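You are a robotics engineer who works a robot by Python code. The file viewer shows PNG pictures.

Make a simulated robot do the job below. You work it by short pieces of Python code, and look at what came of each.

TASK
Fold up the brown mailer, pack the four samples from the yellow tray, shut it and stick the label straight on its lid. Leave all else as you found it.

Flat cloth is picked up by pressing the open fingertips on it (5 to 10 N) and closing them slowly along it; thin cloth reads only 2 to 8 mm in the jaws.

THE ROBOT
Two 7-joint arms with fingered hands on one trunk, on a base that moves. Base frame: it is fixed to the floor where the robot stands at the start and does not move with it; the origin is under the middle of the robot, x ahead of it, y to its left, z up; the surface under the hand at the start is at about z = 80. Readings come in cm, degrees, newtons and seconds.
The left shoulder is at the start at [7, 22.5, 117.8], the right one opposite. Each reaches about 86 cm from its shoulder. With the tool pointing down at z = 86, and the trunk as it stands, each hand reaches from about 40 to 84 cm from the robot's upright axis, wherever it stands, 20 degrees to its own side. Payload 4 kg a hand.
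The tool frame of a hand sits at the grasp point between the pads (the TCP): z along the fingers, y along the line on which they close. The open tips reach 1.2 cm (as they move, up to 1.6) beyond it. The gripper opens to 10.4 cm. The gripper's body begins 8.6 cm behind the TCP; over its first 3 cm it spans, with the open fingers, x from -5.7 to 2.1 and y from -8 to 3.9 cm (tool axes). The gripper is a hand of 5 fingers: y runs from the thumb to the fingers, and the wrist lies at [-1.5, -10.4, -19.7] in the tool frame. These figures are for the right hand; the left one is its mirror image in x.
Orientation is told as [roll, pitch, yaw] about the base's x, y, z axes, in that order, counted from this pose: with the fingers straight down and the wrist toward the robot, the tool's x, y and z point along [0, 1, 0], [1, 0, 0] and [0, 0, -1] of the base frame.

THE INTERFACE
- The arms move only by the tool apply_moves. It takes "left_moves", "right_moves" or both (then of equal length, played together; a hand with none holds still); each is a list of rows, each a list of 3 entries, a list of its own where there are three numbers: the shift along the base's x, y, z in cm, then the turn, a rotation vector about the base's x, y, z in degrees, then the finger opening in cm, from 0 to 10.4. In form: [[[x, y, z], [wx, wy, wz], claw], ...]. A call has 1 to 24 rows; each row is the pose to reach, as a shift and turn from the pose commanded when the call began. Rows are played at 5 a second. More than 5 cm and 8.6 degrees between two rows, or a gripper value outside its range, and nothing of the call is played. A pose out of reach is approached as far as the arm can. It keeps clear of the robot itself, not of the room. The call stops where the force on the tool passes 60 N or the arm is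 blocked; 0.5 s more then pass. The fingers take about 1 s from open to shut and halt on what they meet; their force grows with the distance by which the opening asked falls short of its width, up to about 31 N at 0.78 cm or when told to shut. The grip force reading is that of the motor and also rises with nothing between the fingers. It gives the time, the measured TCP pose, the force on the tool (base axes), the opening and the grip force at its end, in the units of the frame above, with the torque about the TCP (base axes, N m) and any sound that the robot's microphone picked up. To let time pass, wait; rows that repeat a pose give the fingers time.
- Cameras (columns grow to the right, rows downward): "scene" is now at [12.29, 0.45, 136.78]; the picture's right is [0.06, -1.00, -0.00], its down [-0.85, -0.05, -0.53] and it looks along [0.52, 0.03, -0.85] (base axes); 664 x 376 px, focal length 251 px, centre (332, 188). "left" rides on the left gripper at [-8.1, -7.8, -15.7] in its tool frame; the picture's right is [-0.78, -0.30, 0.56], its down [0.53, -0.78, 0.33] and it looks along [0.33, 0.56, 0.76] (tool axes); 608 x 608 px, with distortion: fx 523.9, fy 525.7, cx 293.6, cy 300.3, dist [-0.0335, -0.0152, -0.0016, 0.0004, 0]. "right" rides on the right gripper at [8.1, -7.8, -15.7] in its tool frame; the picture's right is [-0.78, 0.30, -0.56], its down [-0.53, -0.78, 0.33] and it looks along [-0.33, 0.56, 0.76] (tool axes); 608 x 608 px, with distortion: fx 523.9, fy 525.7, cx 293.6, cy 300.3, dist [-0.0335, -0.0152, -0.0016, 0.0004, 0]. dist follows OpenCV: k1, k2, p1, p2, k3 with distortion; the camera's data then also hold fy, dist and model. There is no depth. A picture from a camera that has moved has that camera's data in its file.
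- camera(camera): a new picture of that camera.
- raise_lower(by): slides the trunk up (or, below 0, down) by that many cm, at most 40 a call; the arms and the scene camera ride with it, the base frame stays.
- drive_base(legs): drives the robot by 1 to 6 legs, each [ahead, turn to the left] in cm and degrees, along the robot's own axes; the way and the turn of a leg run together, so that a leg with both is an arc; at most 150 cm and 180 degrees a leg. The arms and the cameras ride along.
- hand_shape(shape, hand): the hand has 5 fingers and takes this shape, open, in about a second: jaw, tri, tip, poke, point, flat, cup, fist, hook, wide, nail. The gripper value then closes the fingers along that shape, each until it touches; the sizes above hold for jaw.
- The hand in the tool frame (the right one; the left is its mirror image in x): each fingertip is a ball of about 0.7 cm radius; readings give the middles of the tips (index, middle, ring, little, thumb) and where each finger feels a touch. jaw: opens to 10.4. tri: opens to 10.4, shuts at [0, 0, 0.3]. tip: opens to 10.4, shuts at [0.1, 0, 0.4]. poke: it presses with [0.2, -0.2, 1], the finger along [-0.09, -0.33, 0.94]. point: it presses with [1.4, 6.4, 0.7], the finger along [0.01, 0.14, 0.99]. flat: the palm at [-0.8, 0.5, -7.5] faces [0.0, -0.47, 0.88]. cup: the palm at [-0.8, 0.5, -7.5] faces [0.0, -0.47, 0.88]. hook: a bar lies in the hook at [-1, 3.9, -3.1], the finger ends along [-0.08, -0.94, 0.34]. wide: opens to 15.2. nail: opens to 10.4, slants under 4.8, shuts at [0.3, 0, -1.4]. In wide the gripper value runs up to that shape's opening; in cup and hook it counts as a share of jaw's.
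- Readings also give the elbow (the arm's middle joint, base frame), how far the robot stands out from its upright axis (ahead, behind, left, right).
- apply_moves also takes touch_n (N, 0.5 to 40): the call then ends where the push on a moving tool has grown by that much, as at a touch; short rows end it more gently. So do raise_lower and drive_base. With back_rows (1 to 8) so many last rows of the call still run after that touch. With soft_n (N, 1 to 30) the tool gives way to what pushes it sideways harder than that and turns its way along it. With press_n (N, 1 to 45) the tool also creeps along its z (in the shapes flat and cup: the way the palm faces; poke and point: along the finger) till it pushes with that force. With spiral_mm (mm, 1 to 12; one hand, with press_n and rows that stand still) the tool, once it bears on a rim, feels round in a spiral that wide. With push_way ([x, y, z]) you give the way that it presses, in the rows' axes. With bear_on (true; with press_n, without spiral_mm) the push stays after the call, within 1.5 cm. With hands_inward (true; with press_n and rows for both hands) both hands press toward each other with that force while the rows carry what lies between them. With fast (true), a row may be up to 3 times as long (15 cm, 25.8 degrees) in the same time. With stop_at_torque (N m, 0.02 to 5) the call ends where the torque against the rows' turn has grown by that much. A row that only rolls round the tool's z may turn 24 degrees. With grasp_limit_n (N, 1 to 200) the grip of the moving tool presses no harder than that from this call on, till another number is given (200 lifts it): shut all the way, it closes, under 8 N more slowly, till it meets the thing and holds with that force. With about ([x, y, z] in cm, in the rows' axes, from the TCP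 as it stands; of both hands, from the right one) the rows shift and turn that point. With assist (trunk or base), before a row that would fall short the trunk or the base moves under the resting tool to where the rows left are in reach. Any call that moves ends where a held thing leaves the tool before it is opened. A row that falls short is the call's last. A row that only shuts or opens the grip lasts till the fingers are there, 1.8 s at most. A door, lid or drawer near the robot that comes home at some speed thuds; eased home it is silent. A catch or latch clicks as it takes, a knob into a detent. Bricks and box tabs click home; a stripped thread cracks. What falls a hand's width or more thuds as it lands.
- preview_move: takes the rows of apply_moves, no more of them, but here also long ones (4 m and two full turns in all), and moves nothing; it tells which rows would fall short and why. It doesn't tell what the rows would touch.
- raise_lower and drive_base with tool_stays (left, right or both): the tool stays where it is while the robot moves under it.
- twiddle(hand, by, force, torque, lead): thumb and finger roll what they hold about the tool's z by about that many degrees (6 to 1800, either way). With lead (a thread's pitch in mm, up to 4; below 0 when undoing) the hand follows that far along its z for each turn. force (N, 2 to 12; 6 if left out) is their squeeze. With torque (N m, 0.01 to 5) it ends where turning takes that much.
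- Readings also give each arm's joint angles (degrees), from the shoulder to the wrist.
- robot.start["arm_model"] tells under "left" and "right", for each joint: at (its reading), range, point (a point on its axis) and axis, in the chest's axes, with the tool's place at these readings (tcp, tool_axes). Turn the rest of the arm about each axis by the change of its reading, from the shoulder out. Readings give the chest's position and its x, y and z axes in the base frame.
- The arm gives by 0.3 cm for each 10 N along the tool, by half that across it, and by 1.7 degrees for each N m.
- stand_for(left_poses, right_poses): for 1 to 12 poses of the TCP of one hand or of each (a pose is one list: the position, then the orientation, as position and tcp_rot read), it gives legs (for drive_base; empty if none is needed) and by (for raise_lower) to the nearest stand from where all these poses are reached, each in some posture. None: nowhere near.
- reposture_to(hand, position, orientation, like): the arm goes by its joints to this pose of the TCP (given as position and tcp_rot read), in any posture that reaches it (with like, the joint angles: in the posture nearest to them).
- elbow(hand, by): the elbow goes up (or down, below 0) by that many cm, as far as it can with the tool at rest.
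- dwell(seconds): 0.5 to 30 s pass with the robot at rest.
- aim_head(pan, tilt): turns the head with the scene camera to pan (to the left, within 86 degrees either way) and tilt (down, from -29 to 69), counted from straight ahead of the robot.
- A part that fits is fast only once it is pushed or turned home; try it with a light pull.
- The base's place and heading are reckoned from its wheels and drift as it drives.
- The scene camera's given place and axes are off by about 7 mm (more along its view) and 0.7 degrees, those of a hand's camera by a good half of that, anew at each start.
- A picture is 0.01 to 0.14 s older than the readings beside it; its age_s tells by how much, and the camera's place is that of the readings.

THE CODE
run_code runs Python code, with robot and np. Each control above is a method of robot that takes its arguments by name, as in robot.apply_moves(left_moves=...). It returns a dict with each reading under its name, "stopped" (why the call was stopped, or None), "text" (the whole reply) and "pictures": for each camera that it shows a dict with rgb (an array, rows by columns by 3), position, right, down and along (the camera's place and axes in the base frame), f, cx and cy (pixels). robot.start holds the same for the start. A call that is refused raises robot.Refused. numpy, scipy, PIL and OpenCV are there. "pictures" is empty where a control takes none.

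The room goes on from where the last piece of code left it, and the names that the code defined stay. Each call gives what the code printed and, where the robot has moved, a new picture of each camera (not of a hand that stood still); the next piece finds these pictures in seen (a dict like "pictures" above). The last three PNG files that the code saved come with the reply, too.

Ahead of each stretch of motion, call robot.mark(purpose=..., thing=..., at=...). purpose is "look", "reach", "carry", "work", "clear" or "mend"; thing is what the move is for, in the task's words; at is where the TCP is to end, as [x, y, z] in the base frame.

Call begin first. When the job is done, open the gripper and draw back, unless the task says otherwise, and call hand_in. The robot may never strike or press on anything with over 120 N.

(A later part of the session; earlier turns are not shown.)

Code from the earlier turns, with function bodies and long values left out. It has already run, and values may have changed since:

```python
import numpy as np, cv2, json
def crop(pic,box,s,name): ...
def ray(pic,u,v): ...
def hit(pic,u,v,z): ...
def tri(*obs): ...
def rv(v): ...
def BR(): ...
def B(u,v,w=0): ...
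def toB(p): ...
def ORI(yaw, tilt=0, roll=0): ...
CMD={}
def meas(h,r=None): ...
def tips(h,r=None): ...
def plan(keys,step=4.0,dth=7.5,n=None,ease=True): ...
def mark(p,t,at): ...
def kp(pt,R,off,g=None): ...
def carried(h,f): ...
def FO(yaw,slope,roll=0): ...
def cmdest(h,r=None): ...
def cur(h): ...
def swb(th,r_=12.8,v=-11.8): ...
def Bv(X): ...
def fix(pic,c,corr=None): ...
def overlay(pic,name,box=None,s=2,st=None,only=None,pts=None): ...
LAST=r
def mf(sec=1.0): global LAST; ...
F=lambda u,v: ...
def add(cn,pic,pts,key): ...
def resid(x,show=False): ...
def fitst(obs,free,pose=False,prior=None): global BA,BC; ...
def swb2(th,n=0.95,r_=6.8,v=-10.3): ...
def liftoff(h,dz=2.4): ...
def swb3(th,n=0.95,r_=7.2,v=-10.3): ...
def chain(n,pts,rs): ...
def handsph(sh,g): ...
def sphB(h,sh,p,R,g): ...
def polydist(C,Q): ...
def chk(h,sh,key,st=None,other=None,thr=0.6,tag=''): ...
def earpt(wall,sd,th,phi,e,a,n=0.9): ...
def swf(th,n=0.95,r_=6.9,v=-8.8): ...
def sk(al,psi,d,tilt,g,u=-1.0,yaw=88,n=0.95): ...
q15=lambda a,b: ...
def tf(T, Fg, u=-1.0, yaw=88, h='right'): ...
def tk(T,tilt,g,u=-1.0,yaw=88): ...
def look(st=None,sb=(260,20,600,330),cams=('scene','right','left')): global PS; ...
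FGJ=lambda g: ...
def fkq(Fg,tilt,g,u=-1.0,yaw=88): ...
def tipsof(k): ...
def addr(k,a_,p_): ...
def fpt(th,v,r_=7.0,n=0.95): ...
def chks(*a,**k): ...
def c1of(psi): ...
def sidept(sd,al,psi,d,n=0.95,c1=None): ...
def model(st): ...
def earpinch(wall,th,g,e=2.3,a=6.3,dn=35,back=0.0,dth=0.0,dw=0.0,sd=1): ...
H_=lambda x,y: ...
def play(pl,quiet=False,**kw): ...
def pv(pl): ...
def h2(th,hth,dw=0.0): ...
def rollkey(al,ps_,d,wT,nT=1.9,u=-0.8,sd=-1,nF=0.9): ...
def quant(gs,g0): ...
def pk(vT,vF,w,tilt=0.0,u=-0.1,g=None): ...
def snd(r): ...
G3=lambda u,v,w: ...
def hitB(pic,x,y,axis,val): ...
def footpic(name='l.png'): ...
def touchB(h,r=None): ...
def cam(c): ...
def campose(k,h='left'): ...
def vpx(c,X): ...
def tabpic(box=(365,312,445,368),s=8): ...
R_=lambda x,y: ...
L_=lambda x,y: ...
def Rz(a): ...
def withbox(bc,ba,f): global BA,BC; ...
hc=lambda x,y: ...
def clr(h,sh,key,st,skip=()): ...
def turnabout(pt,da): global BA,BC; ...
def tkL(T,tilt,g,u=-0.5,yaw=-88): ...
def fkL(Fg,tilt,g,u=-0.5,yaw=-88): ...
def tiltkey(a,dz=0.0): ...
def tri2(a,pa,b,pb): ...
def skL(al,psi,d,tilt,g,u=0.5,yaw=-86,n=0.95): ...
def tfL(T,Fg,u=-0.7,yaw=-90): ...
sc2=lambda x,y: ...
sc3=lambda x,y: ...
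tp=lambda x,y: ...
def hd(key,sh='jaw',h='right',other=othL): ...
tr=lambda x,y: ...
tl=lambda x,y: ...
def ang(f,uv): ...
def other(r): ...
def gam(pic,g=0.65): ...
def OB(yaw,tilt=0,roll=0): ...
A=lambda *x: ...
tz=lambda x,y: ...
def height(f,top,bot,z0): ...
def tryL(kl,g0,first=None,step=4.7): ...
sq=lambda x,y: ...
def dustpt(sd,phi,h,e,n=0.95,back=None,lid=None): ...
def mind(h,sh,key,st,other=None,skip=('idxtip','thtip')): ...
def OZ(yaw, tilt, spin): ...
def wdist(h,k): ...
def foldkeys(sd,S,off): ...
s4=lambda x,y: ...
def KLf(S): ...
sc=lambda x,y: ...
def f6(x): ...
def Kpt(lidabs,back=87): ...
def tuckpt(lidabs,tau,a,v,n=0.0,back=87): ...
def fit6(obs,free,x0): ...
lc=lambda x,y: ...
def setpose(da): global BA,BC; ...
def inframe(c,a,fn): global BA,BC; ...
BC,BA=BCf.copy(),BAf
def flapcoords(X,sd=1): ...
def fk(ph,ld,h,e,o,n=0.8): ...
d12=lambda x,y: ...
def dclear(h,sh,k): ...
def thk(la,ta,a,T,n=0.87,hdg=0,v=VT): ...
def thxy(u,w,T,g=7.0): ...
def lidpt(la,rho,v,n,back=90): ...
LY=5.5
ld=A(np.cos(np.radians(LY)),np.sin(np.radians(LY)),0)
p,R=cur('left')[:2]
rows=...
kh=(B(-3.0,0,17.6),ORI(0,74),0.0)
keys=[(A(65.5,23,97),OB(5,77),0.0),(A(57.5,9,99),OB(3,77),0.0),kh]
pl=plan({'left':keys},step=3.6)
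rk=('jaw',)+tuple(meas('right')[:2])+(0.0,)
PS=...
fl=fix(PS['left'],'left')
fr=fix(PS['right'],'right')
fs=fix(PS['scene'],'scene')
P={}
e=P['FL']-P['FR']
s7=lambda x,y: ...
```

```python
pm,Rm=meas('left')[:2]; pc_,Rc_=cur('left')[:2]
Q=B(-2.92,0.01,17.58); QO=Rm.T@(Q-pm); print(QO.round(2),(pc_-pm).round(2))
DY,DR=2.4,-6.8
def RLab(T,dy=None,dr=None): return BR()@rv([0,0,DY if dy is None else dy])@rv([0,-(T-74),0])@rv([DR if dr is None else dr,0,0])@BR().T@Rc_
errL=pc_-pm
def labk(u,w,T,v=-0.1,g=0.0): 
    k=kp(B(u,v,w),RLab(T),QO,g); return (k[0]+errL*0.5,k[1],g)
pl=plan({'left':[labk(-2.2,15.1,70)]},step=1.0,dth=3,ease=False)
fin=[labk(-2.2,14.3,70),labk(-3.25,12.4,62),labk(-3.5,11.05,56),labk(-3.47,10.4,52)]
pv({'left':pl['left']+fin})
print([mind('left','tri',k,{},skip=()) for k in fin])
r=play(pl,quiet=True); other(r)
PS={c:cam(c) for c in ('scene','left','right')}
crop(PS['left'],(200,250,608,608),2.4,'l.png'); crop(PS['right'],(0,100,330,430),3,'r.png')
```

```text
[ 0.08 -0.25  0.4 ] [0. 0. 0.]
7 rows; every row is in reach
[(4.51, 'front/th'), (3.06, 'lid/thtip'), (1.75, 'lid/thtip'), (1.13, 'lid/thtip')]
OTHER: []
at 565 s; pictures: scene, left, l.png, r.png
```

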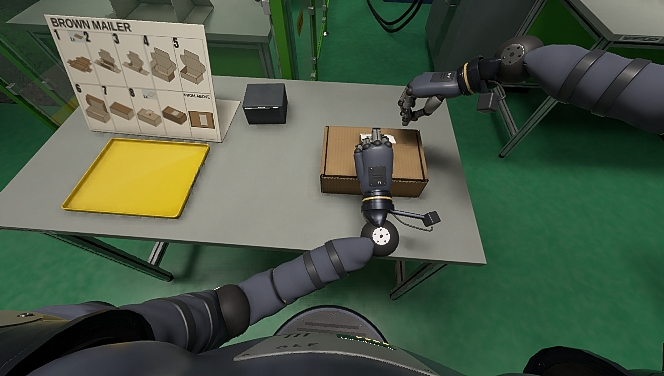

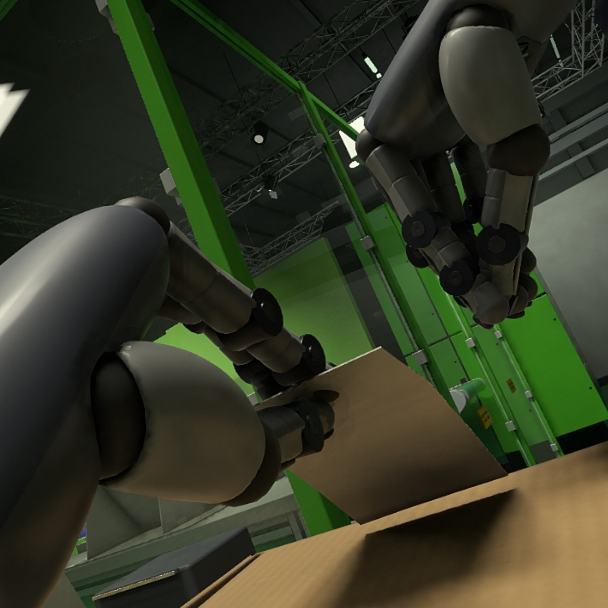

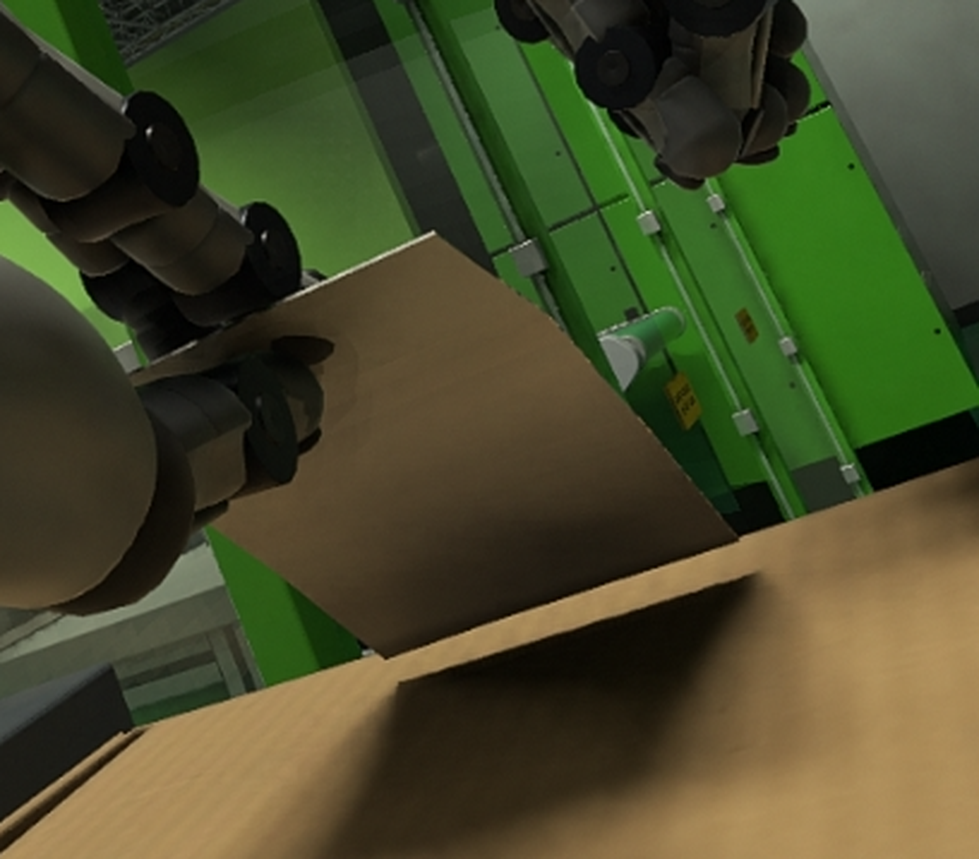

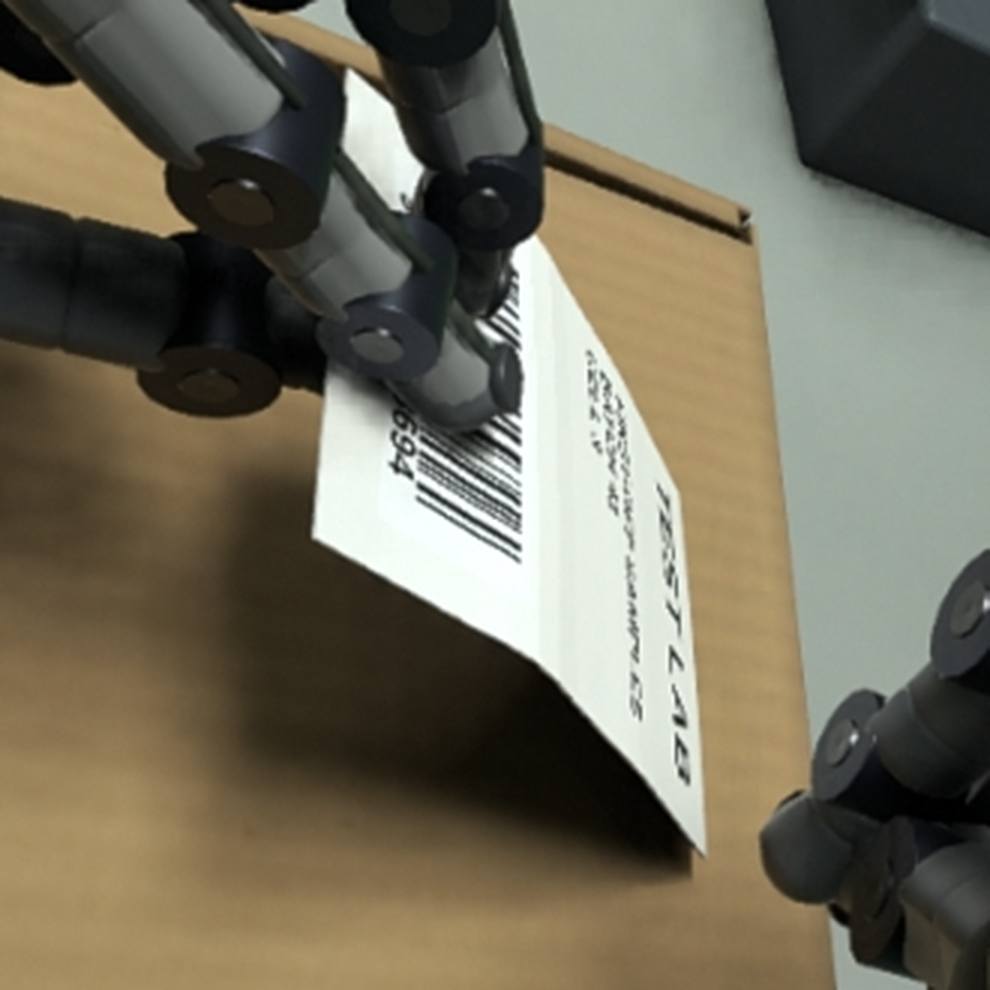

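```python
fl=fix(PS['left'],'left'); fr=fix(PS['right'],'right')
l24=lambda x,y:(200+x/2.4,250+y/2.4); r3=lambda x,y:(x/3,100+y/3)
for n_,a,b in [('NR',(434,232),(313,538)),('KR',(549,315),(536,661)),('FR',(739,539),(706,857)),('FL',(387,659),(677,493))]:
    X,e=tri((fl,*l24(*a)),(fr,*r3(*b))); P[n_]=toB(X); print(n_,P[n_].round(2),np.round(e,2))
e=P['FL']-P['FR']; print('far edge: yaw',np.degrees(np.arctan2(-e[0],e[1])).round(1),'roll',np.degrees(np.arcsin(e[2]/np.linalg.norm(e))).round(1))
e=P['FR']-P['NR']; print('side yaw',np.degrees(np.arctan2(e[1],e[0])).round(1))
b=[toB(hit(fr,*r3(*q),88.6)) for q in [(753,250),(775,450),(797,650),(830,940)]]; print(np.round(b,2)); e=b[0]-b[-1]; print('back edge yaw',np.degrees(np.arctan2(-e[0],e[1])).round(1))
crop(PS['right'],(0,500,330,608),3,'a.png'); crop(PS['right'],(0,50,270,200),4,'b.png')
```

```text
NR [-3.55 -3.88 15.8 ] [0.03 0.03]
KR [-0.04 -3.88 14.25] [0.03 0.03]
FR [ 5.68 -3.89  9.16] [0. 0.]
FL [5.56 3.68 9.08] [0.03 0.03]
far edge: yaw 0.9 roll -0.6
side yaw -0.1
[[ 8.33 11.75  8.6 ]
 [ 8.42  6.03  8.6 ]
 [ 8.5   1.13  8.6 ]
 [ 8.61 -4.89  8.6 ]]
back edge yaw 0.9
at 565 s; pictures: a.png, b.png
```

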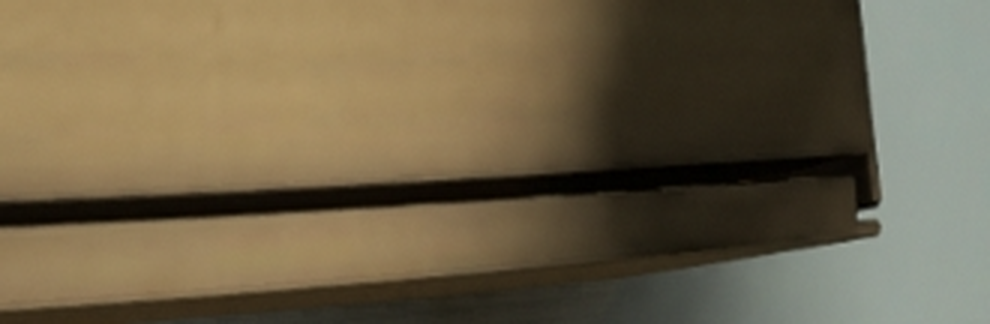

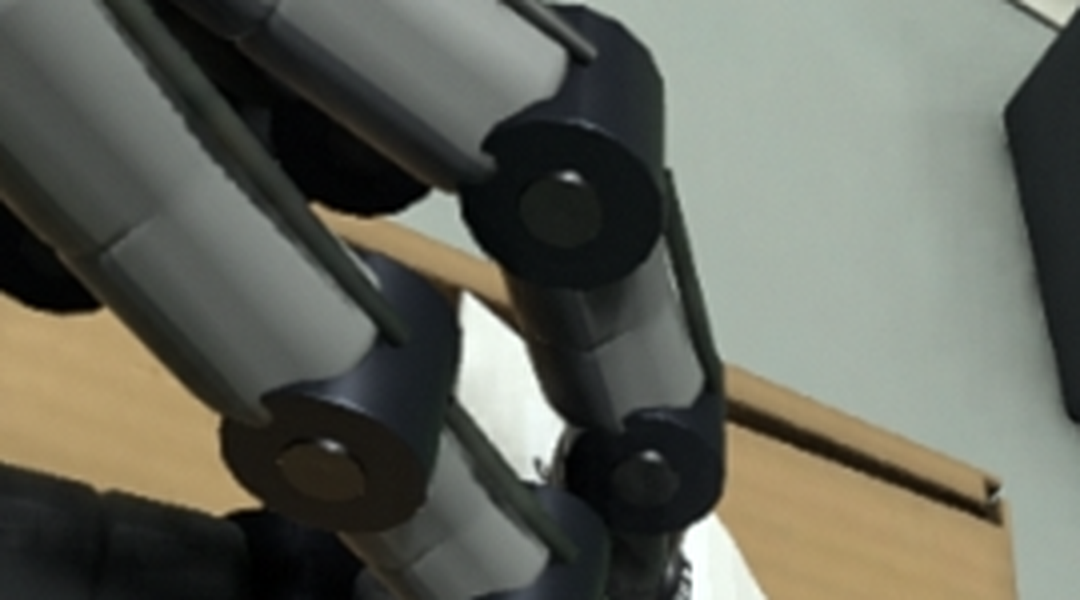

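```python
rows=[labk(-1.8,14.85,70,v=0),labk(-1.78,14.5,70,v=0),labk(-2.4,13.5,66,v=0),labk(-2.9,12.4,62,v=0),labk(-3.22,11.3,57,v=0),labk(-3.27,10.45,52,v=0)]
pl={'left':rows}
if pv(pl):
    mark('carry','label',rows[-1][0])
    r=play(pl,quiet=True); other(r)
    print(r['stopped'],[l for l in r['text'].split('\n') if l.startswith('left') and ('_ft_' in l or 'touch' in l or 'gripper' in l or 'tips' in l or 'posit' in l)],toB(tips('left')[4]).round(2))
    PS={c:cam(c) for c in ('scene','left','right')}
    crop(PS['left'],(200,200,608,608),2.4,'l.png'); crop(PS['right'],(0,100,330,430),3,'r.png')
```

```text
6 rows; every row is in reach
OTHER: []
None ['left_position: [51.99, -7.32, 90.98]', 'left_ft_force: [-0.4, 0.2, -0.7]', 'left_ft_torque: [-0.02, 0.01, 0.03]', 'left_gripper_width: 0.0', 'left_gripper_force: 9.6', 'left_fingertips: [[-0.89, 0.26, 0.38], [0.94, 0.64, 0.3], [2.52, -0.38, -6.53], [3.72, -0.45, -7.09], [0.02, -0.6, 0.12]]', 'left_touch: [[-0.78, -0.08, 0.31], [0.93, 0.16, 0.13], -, -, [-0.07, -0.11, 0.23]]'] [-3.520e+00  1.000e-02  1.044e+01]
at 566 s; pictures: scene, left, l.png, r.png
```

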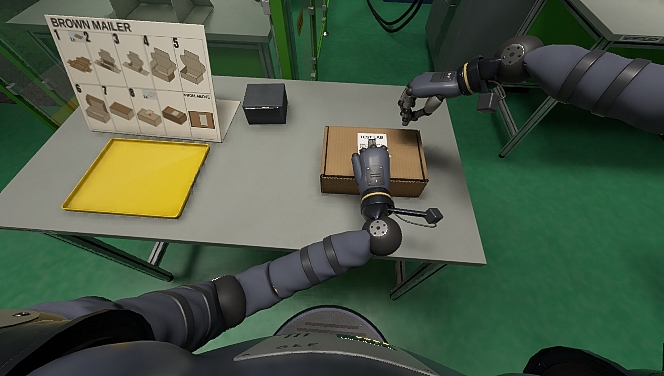

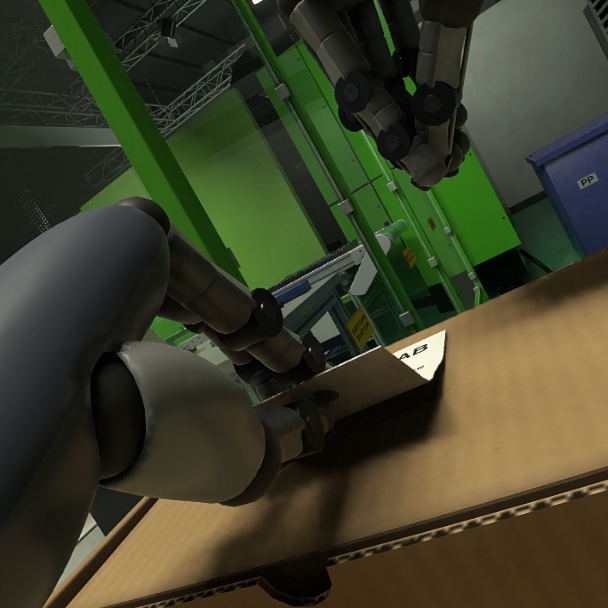

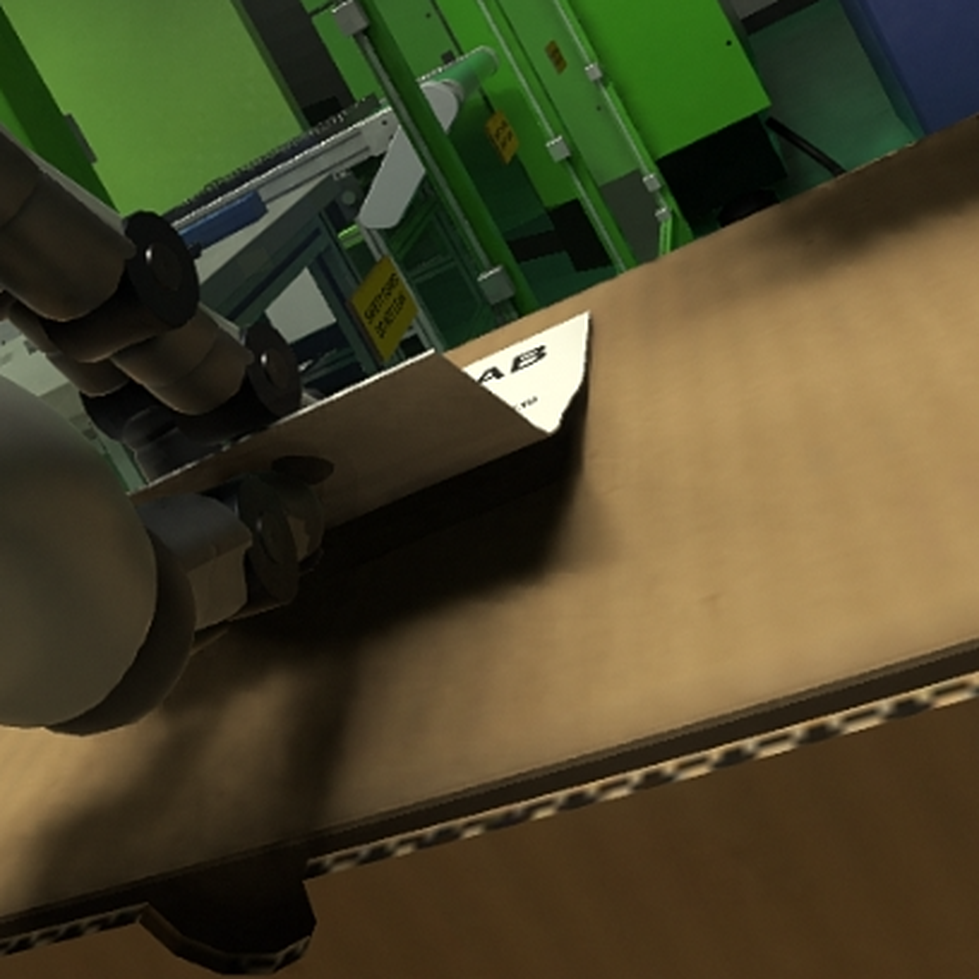

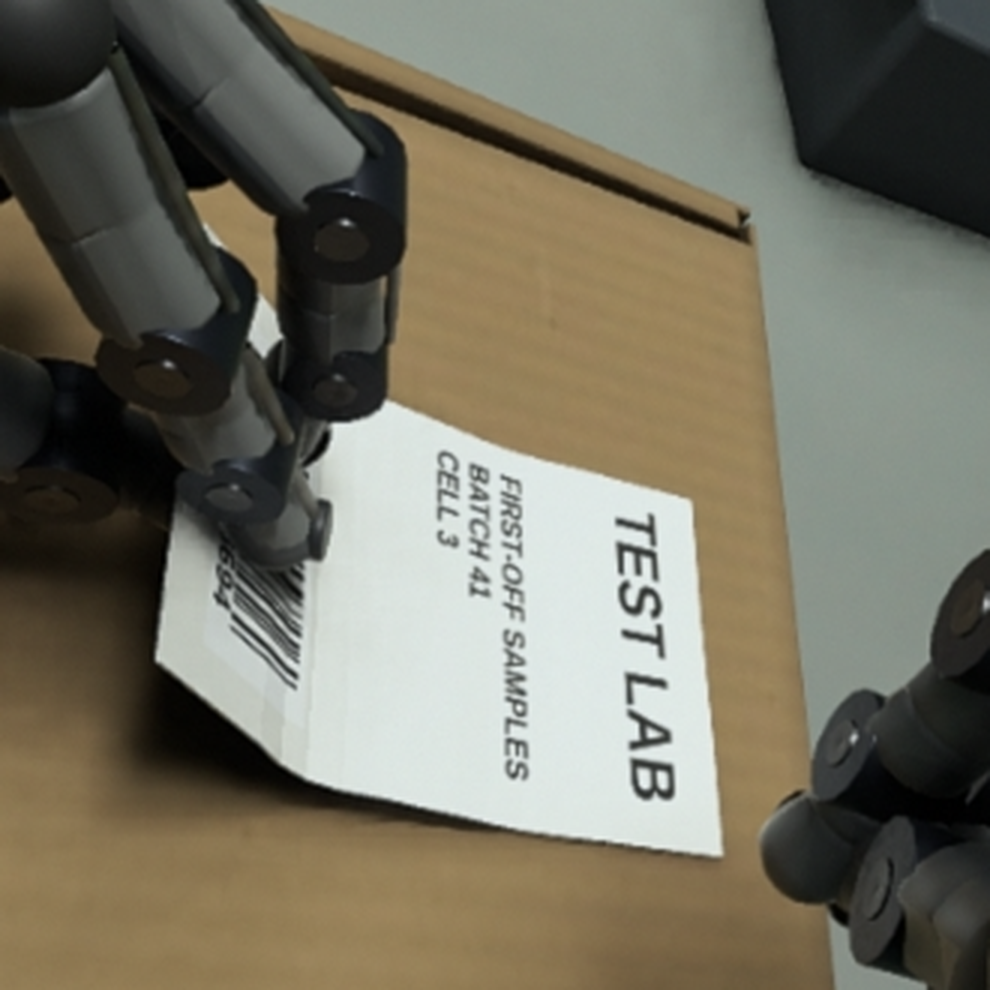

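```python
fr=fix(PS['right'],'right')
a_,b_=toB(hit(fr,*r3(692,500),88.62)),toB(hit(fr,*r3(722,856),88.62)); e=a_-b_
print(a_.round(2),b_.round(2),'width',np.linalg.norm(e).round(2),'yaw',np.degrees(np.arctan2(-e[0],e[1])).round(1))
yawerr=np.degrees(np.arctan2(-e[0],e[1]))-0.9
oP=ORI(70,6)
kr=[(B(4.0,-2.0,13.0),ORI(69,8),0.0),(B(4.0,-0.1,10.4),oP,0.0)]
pl=plan({'right':kr},step=3.0)
lk=('tri',)+tuple(meas('left')[:2])+(0.0,)
print([hd(k,'jaw','right',lk) for k in pl['right']],LAST['right_fingertips'])
if abs(yawerr)<2 and pv(pl):
    mark('work','label, pressed onto the lid',B(4.0,-0.1,9.7))
    r=play(pl,quiet=True); other(r)
    p,R=cur('right')[:2]
    r=play({'right':[(p+A(0,0,-d),R,0.0) for d in (0.4,0.7,0.95,1.15,1.35,1.55)]},quiet=True,touch_n=12); other(r)
    print(r['stopped'],r['right_ft_force'],touchB('right'),toB(meas('right')[0]).round(2),r['left_ft_force'])
    PS={c:cam(c) for c in ('scene','left','right')}
    crop(PS['left'],(200,100,608,560),2.2,'l.png'); crop(PS['right'],(0,100,450,608),2,'r.png')
```

```text
[6.23 4.03 8.62] [ 6.39 -3.58  8.62] width 7.61 yaw 1.2
[(7.3, 'idxtip', 'idx'), (6.1, 'idxtip', 'idxtip'), (5.2, 'idxtip', 'idxtip'), (4.9, 'th', 'idxtip'), (4.6, 'th', 'idxtip')] [[0.62, 0.1, 0.39], [-1.2, 0.22, 0.23], [-2.71, 0.25, -0.04], [-4.36, 0.59, -1.22], [-0.15, 0.23, -0.04]]
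5 rows; every row is in reach
OTHER: []
OTHER: ["stopped in row 6 (right hand): the force on the tool changed by as much as was asked; the commanded pose now lies on the row's line, as far along as the tool got"]
stopped in row 6 (right hand): the force on the tool changed by as much as was asked; the commanded pose now lies on the row's line, as far along as the tool got [1.3, 0.4, 2.8] [None, None, None, None, None] [ 3.96 -0.09  9.65] [-0.8, 0.8, -1.0]
at 570 s; pictures: scene, right, l.png, r.png
```

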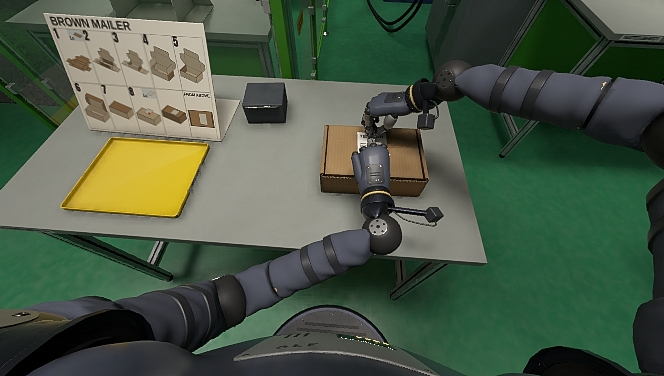

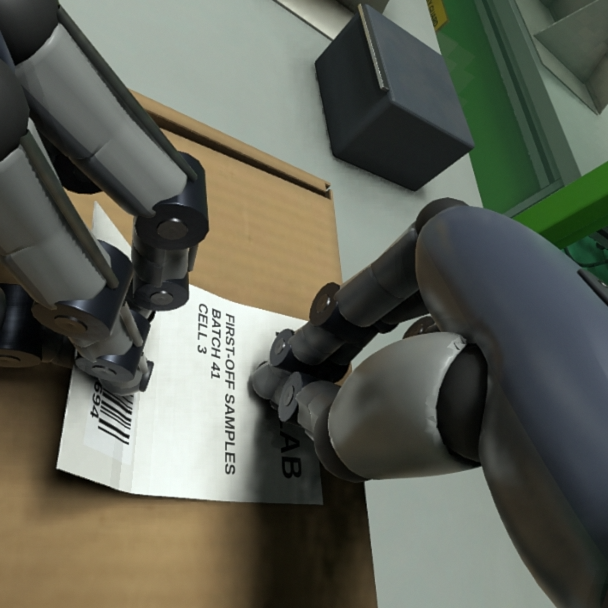

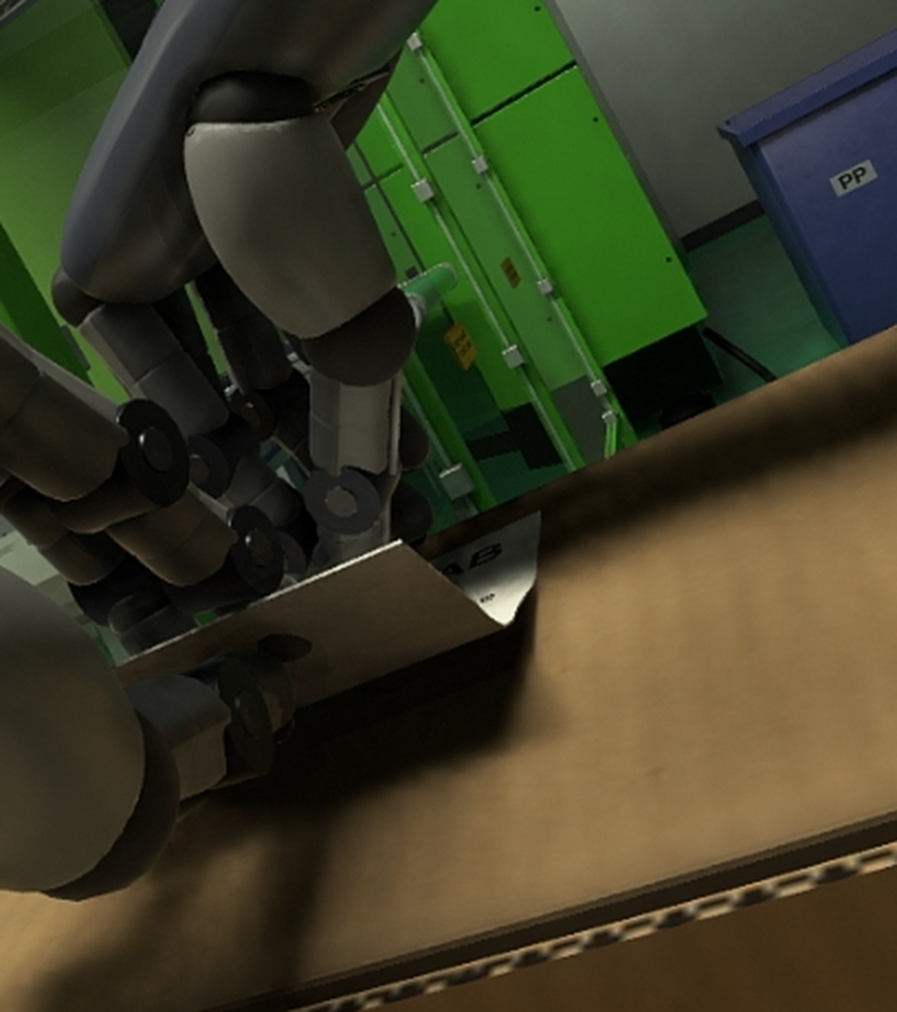

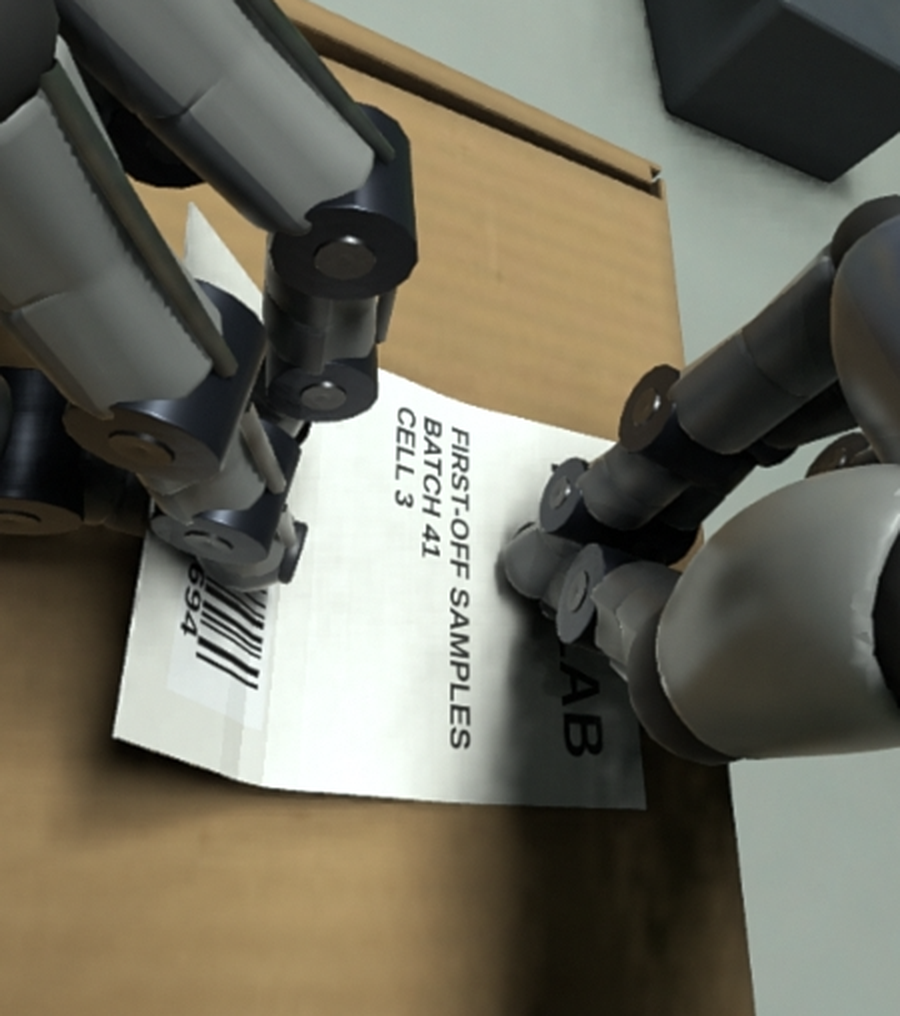

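```python
CMD.pop('right',None); p,R=meas('right')[:2]
r=play({'right':[(p,R,0.0)]*4},quiet=True,press_n=14,bear_on=True); other(r)
print(r['right_ft_force'],r['right_position'],touchB('right'))
p,R=cur('left')[:2]; U=BR()@A(1,0,0)
rows=[(p+A(0,0,0.15),R,1.0),(p+A(0,0,0.35)-U*0.2,R,2.0),(p+A(0,0,0.4)-U*1.1,R,2.0),(p+A(0,0,0.4)-U*2.2,R,2.0),(p+A(0,0,0.5)-U*3.4,R,2.0),(p+A(0,0,1.3)-U*4.8,R,2.4),(p+A(0,1.0,3.0)-U*6.5,R,3.2)]
pl={'left':rows}
print([mind('left','tri',k,{},skip=()) for k in rows])
if pv(pl):
    mark('clear','label',rows[-1][0])
    r=play(pl,quiet=True); other(r)
    print(r['stopped'],r['right_ft_force'],r['left_ft_force'],touchB('left'))
    PS={c:cam(c) for c in ('scene','left','right')}
    crop(PS['left'],(200,100,608,608),2.0,'l.png'); crop(PS['right'],(0,100,450,608),2,'r.png')
```

```text
OTHER: []
[-1.5, -2.6, 14.0] [59.34, -7.12, 89.59] [None, None, None, None, None]
[(1.19, 'lid/thtip'), (1.01, 'lid/thtip'), (1.08, 'lid/thtip'), (1.1, 'lid/thtip'), (1.23, 'lid/thtip'), (1.57, 'front/thtip'), (3.52, 'front/thtip')]
7 rows; every row is in reach
OTHER: []
None [-1.4, 1.1, 14.1] [-0.2, -0.6, 1.0] [None, None, None, None, [-11.3, 0.75, 12.78]]
at 573 s; pictures: scene, left, l.png, r.png
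```

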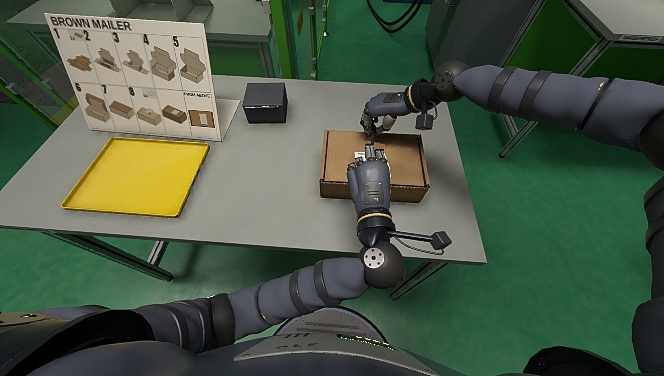

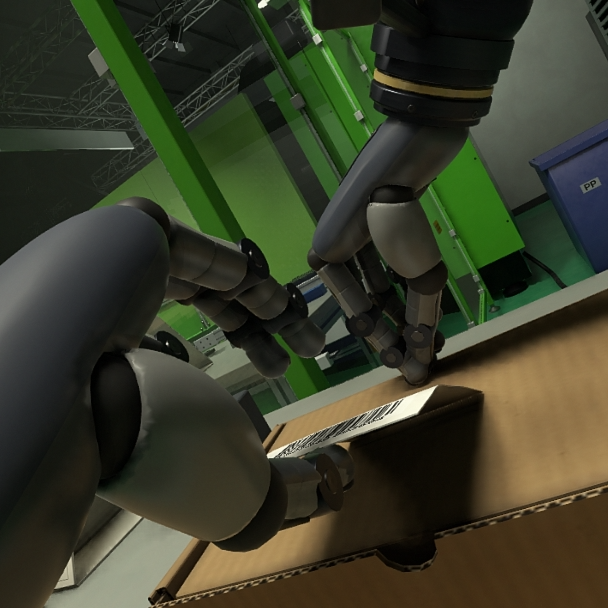

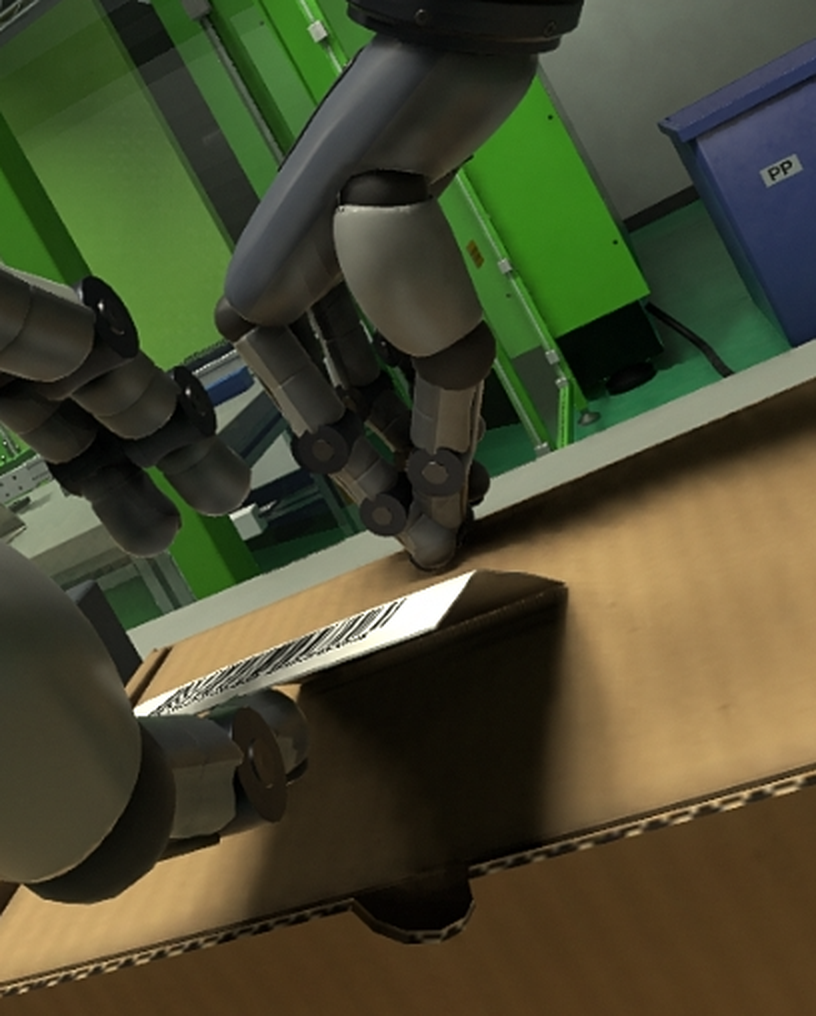

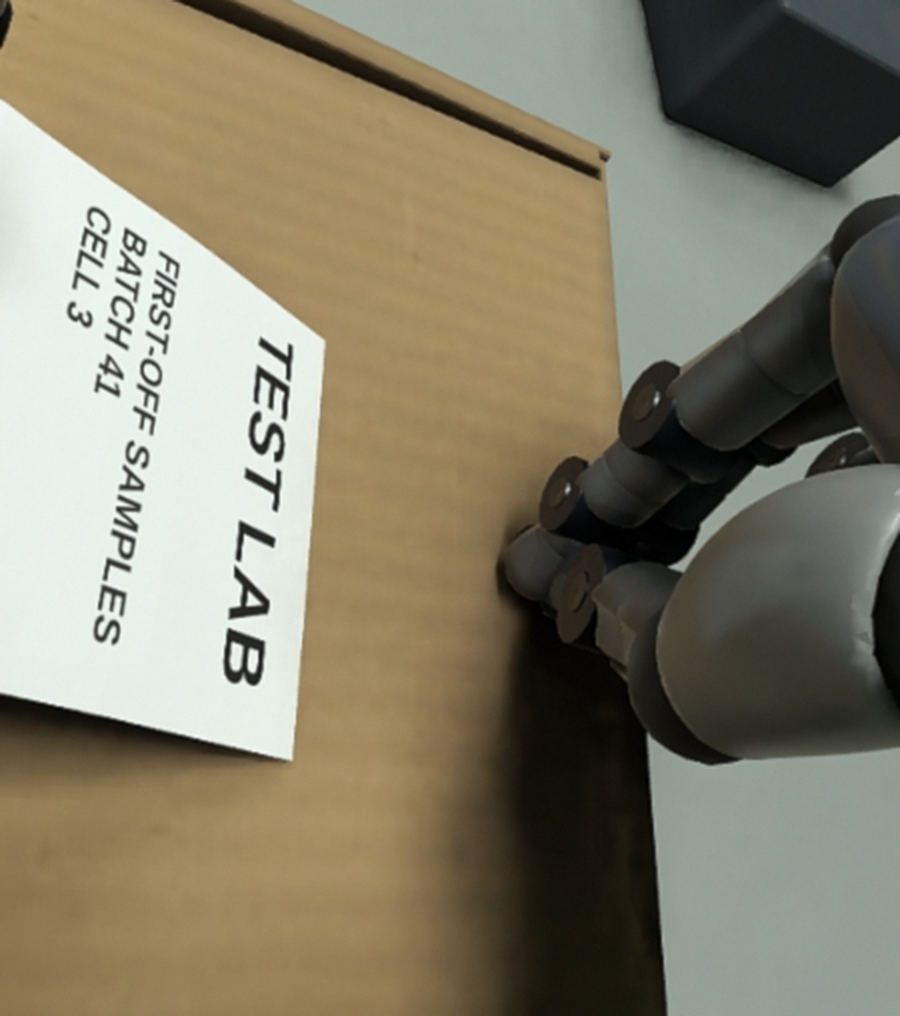

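```python
fl=fix(PS['left'],'left'); fr=fix(PS['right'],'right'); fs=fix(PS['scene'],'scene')
l2=lambda x,y:(200+x/2,100+y/2); r2=lambda x,y:(x/2,100+y/2)
X,e=tri((fl,*l2(567,585)),(fr,*r2(292,760))); print('FR',toB(X).round(2),e)
print('FL',toB(hit(fr,*r2(325,341),X[2])).round(2))
def along(pic,uv,X0,L):
    o=pic['position']; d=ray(pic,*uv); d=np.array(d[-1] if isinstance(d,tuple) else d); d=d/np.linalg.norm(d)
    b=d@(X0-o); disc=b*b-((X0-o)@(X0-o)-L*L); return [o+d*(b+s*np.sqrt(max(disc,0))) for s in (-1,1)]
K1=along(fl,l2(474,572),X,7.67); print('kink',[toB(k).round(2) for k in K1])
N1=along(fl,l2(437,627),K1[0],3.85); print('near',[toB(k).round(2) for k in N1])
print('thumb',toB(tips('left')).round(2),LAST['left_fingertips'],LAST['left_touch'],LAST['left_gripper_width'])
b=[toB(hit(fr,*r2(*q),88.6)) for q in [(606,185),(620,360),(652,790),(665,1000)]]; print('back edge',np.round(b,2))
print(r['text'])
crop(gam(PS['left']),(240,340,500,540),4,'a.png'); crop(PS['scene'],(300,100,450,220),7,'s.png')
```

```text
FR [-0.63 -2.8   8.16] [np.float64(0.04746996558847902), np.float64(0.04746996558848044)]
FL [-0.65  4.99  8.16]
kink [array([-7.37, -2.73, 11.81]), array([6.03, 0.78, 6.9 ])]
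near [array([-11.14,  -2.82,  12.61]), array([-4.66, -0.72,  9.98])]
thumb [[ -7.95   0.59  15.76]
 [ -8.08   2.31  15.59]
 [-14.77   3.47  16.78]
 [-15.24   4.68  16.88]
 [-11.01   0.74  11.94]] [[-0.87, 2.29, 0.38], [0.86, 2.32, 0.38], [2.44, -0.71, -5.61], [3.67, -0.75, -6.04], [-0.05, -2.53, 0.35]] [None, None, None, None, [-0.11, -2.06, -0.4]] 3.2
back edge [[ 6.28 11.73  8.6 ]
 [ 6.33  6.56  8.6 ]
 [ 6.37 -2.92  8.6 ]
 [ 6.32 -6.46  8.6 ]]
clock: 573.2
left_position: [45.48, -6.36, 94.12]
left_tcp_rot: [-9.9, -51.0, 13.5]
left_ft_force: [-0.2, -0.6, 1.0]
left_ft_torque: [0.0, -0.03, 0.05]
left_gripper_width: 3.2
left_gripper_force: 0.0
left_shape: tri
left_fingertips: [[-0.87, 2.29, 0.38], [0.86, 2.32, 0.38], [2.44, -0.71, -5.61], [3.67, -0.75, -6.04], [-0.05, -2.53, 0.35]]
left_touch: [-, -, -, -, [-0.11, -2.06, -0.4]]
left_joint angles: [11.7, 0.2, -67.4, 111.1, -71.2, -79.6, 70.4]
left_elbow: [14.46, 20.63, 86.36]
right_position: [59.29, -7.05, 89.56]
right_tcp_rot: [-0.5, -6.5, 71.0]
right_ft_force: [-1.4, 1.1, 14.1]
right_still pressing with: 14
right_ft_torque: [0.01, -0.05, 0.01]
right_gripper_width: 0.01
right_gripper_force: 30.9
right_shape: jaw
right_fingertips: [[0.7, 0.19, 0.45], [-0.76, 0.24, 0.3], [-2.71, 0.25, -0.04], [-4.36, 0.59, -1.22], [0.01, 0.24, 0.08]]
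right_joint angles: [88.4, 34.9, -106.9, 82.4, 119.5, -34.4, -41.8]
right_elbow: [35.27, -40.07, 117.64]
left joints allow a turn about the tool's z of: [260.0, -10.0]
trunk travel left (down, up): [-68.3, 25.7]
robot x, y, heading: [0.06, -0.22, -0.1]
stands out: [65.5, 27.0, 30.8, 47.4]
chest position: [-0.19, -0.0, 118.88]
chest axes: [[1.0, 0.0, 0.0017], [0.0, 1.0, -0.0002], [-0.0017, 0.0002, 1.0]]
head pan, tilt: [3.6, 58.3]
at 573 s; pictures: a.png, s.png
```

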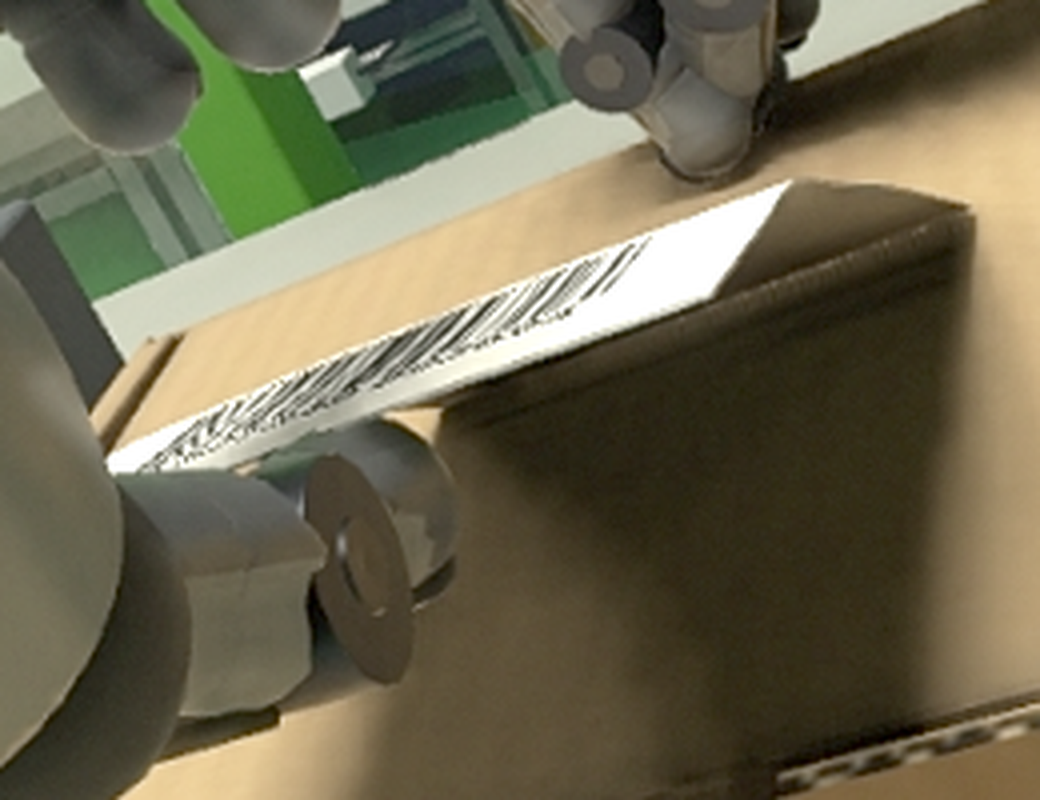

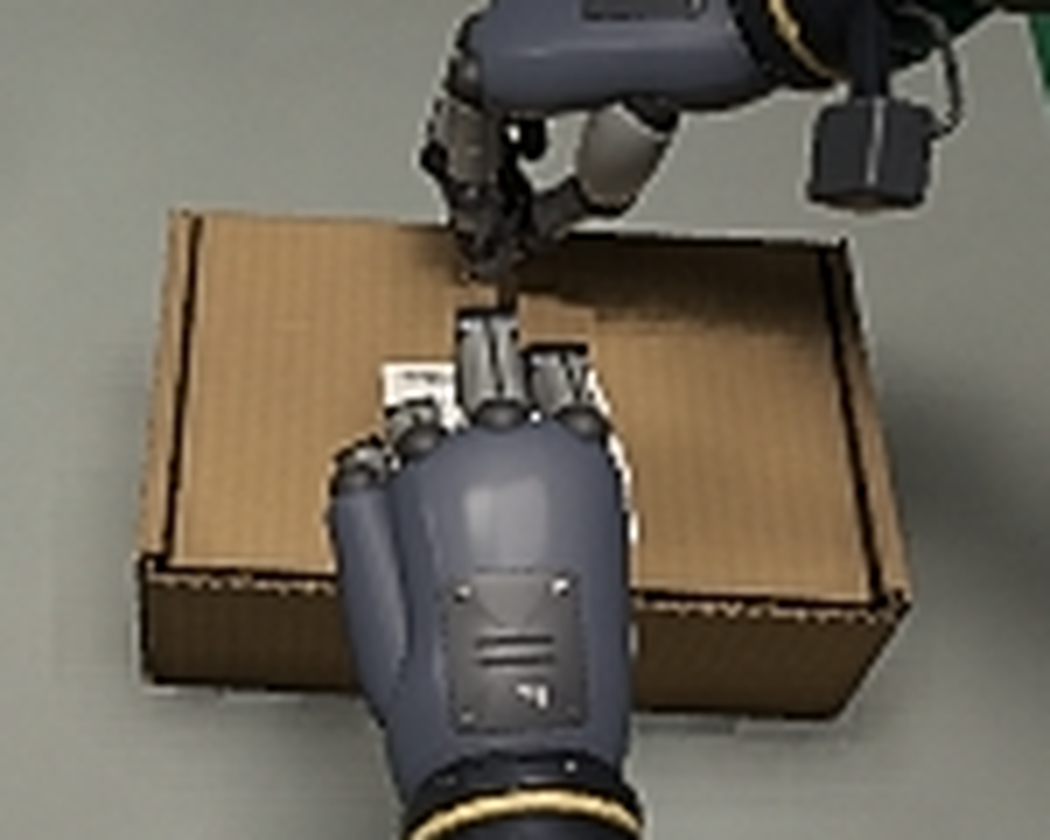

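```python
BC=B(-2.15,0,0); BA=BA+0.2
print(BC,BA,toB(tips('left')[4]))
CMD.pop('right',None); pR,RR=meas('right')[:2]; CMD['right']=(pR,RR) if False else None; CMD.pop('right')
pL,RL=cur('left')[:2]; U=BR()@A(1,0,0); V=BR()@A(0,1,0)
kw=B(4.3,-3.0,14.0)
Rr=[(pR+A(0,0,0.8),RR,0.0),(pR+A(0,0,2.2),RR,0.0),(pR*0.4+kw*0.6+A(0,0,0.8),RR,0.0),(kw+A(0,0,0.5),RR,0.0)]
L=[(pL+U*0.15*i+A(0,0,0.4*i),RL,3.2) for i in (1,2,3,4)]
pl={'left':L,'right':Rr}
if pv(pl):
    mark('mend','label that came along with the thumb',L[-1][0])
    r=play(pl,quiet=True); other(r)
    print(r['stopped'],r['right_position'],r['left_ft_force'],touchB('left'),r['left_touch'] if 'left_touch' in r else None,toB(tips('left')[4]))
    PS={c:cam(c) for c in ('scene','left','right')}
    crop(gam(PS['left']),(240,340,500,540),4,'a.png'); crop(PS['right'],(0,100,450,608),2,'r.png')
```

```text
[53.07912453 -7.37668811 80.        ] 1.1313940793174877 [-8.85414796  0.77456469 11.94224836]
4 rows; every row is in reach
OTHER: []
None [57.31, -10.4, 94.06] [0.9, 0.0, -0.2] [None, None, None, None, [-8.4, 0.83, 14.16]] [None, None, None, None, [-0.15, -2.04, -0.27]] [-8.22229625  0.86210568 13.38224836]
at 575 s; pictures: scene, right, left, a.png, r.png
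```

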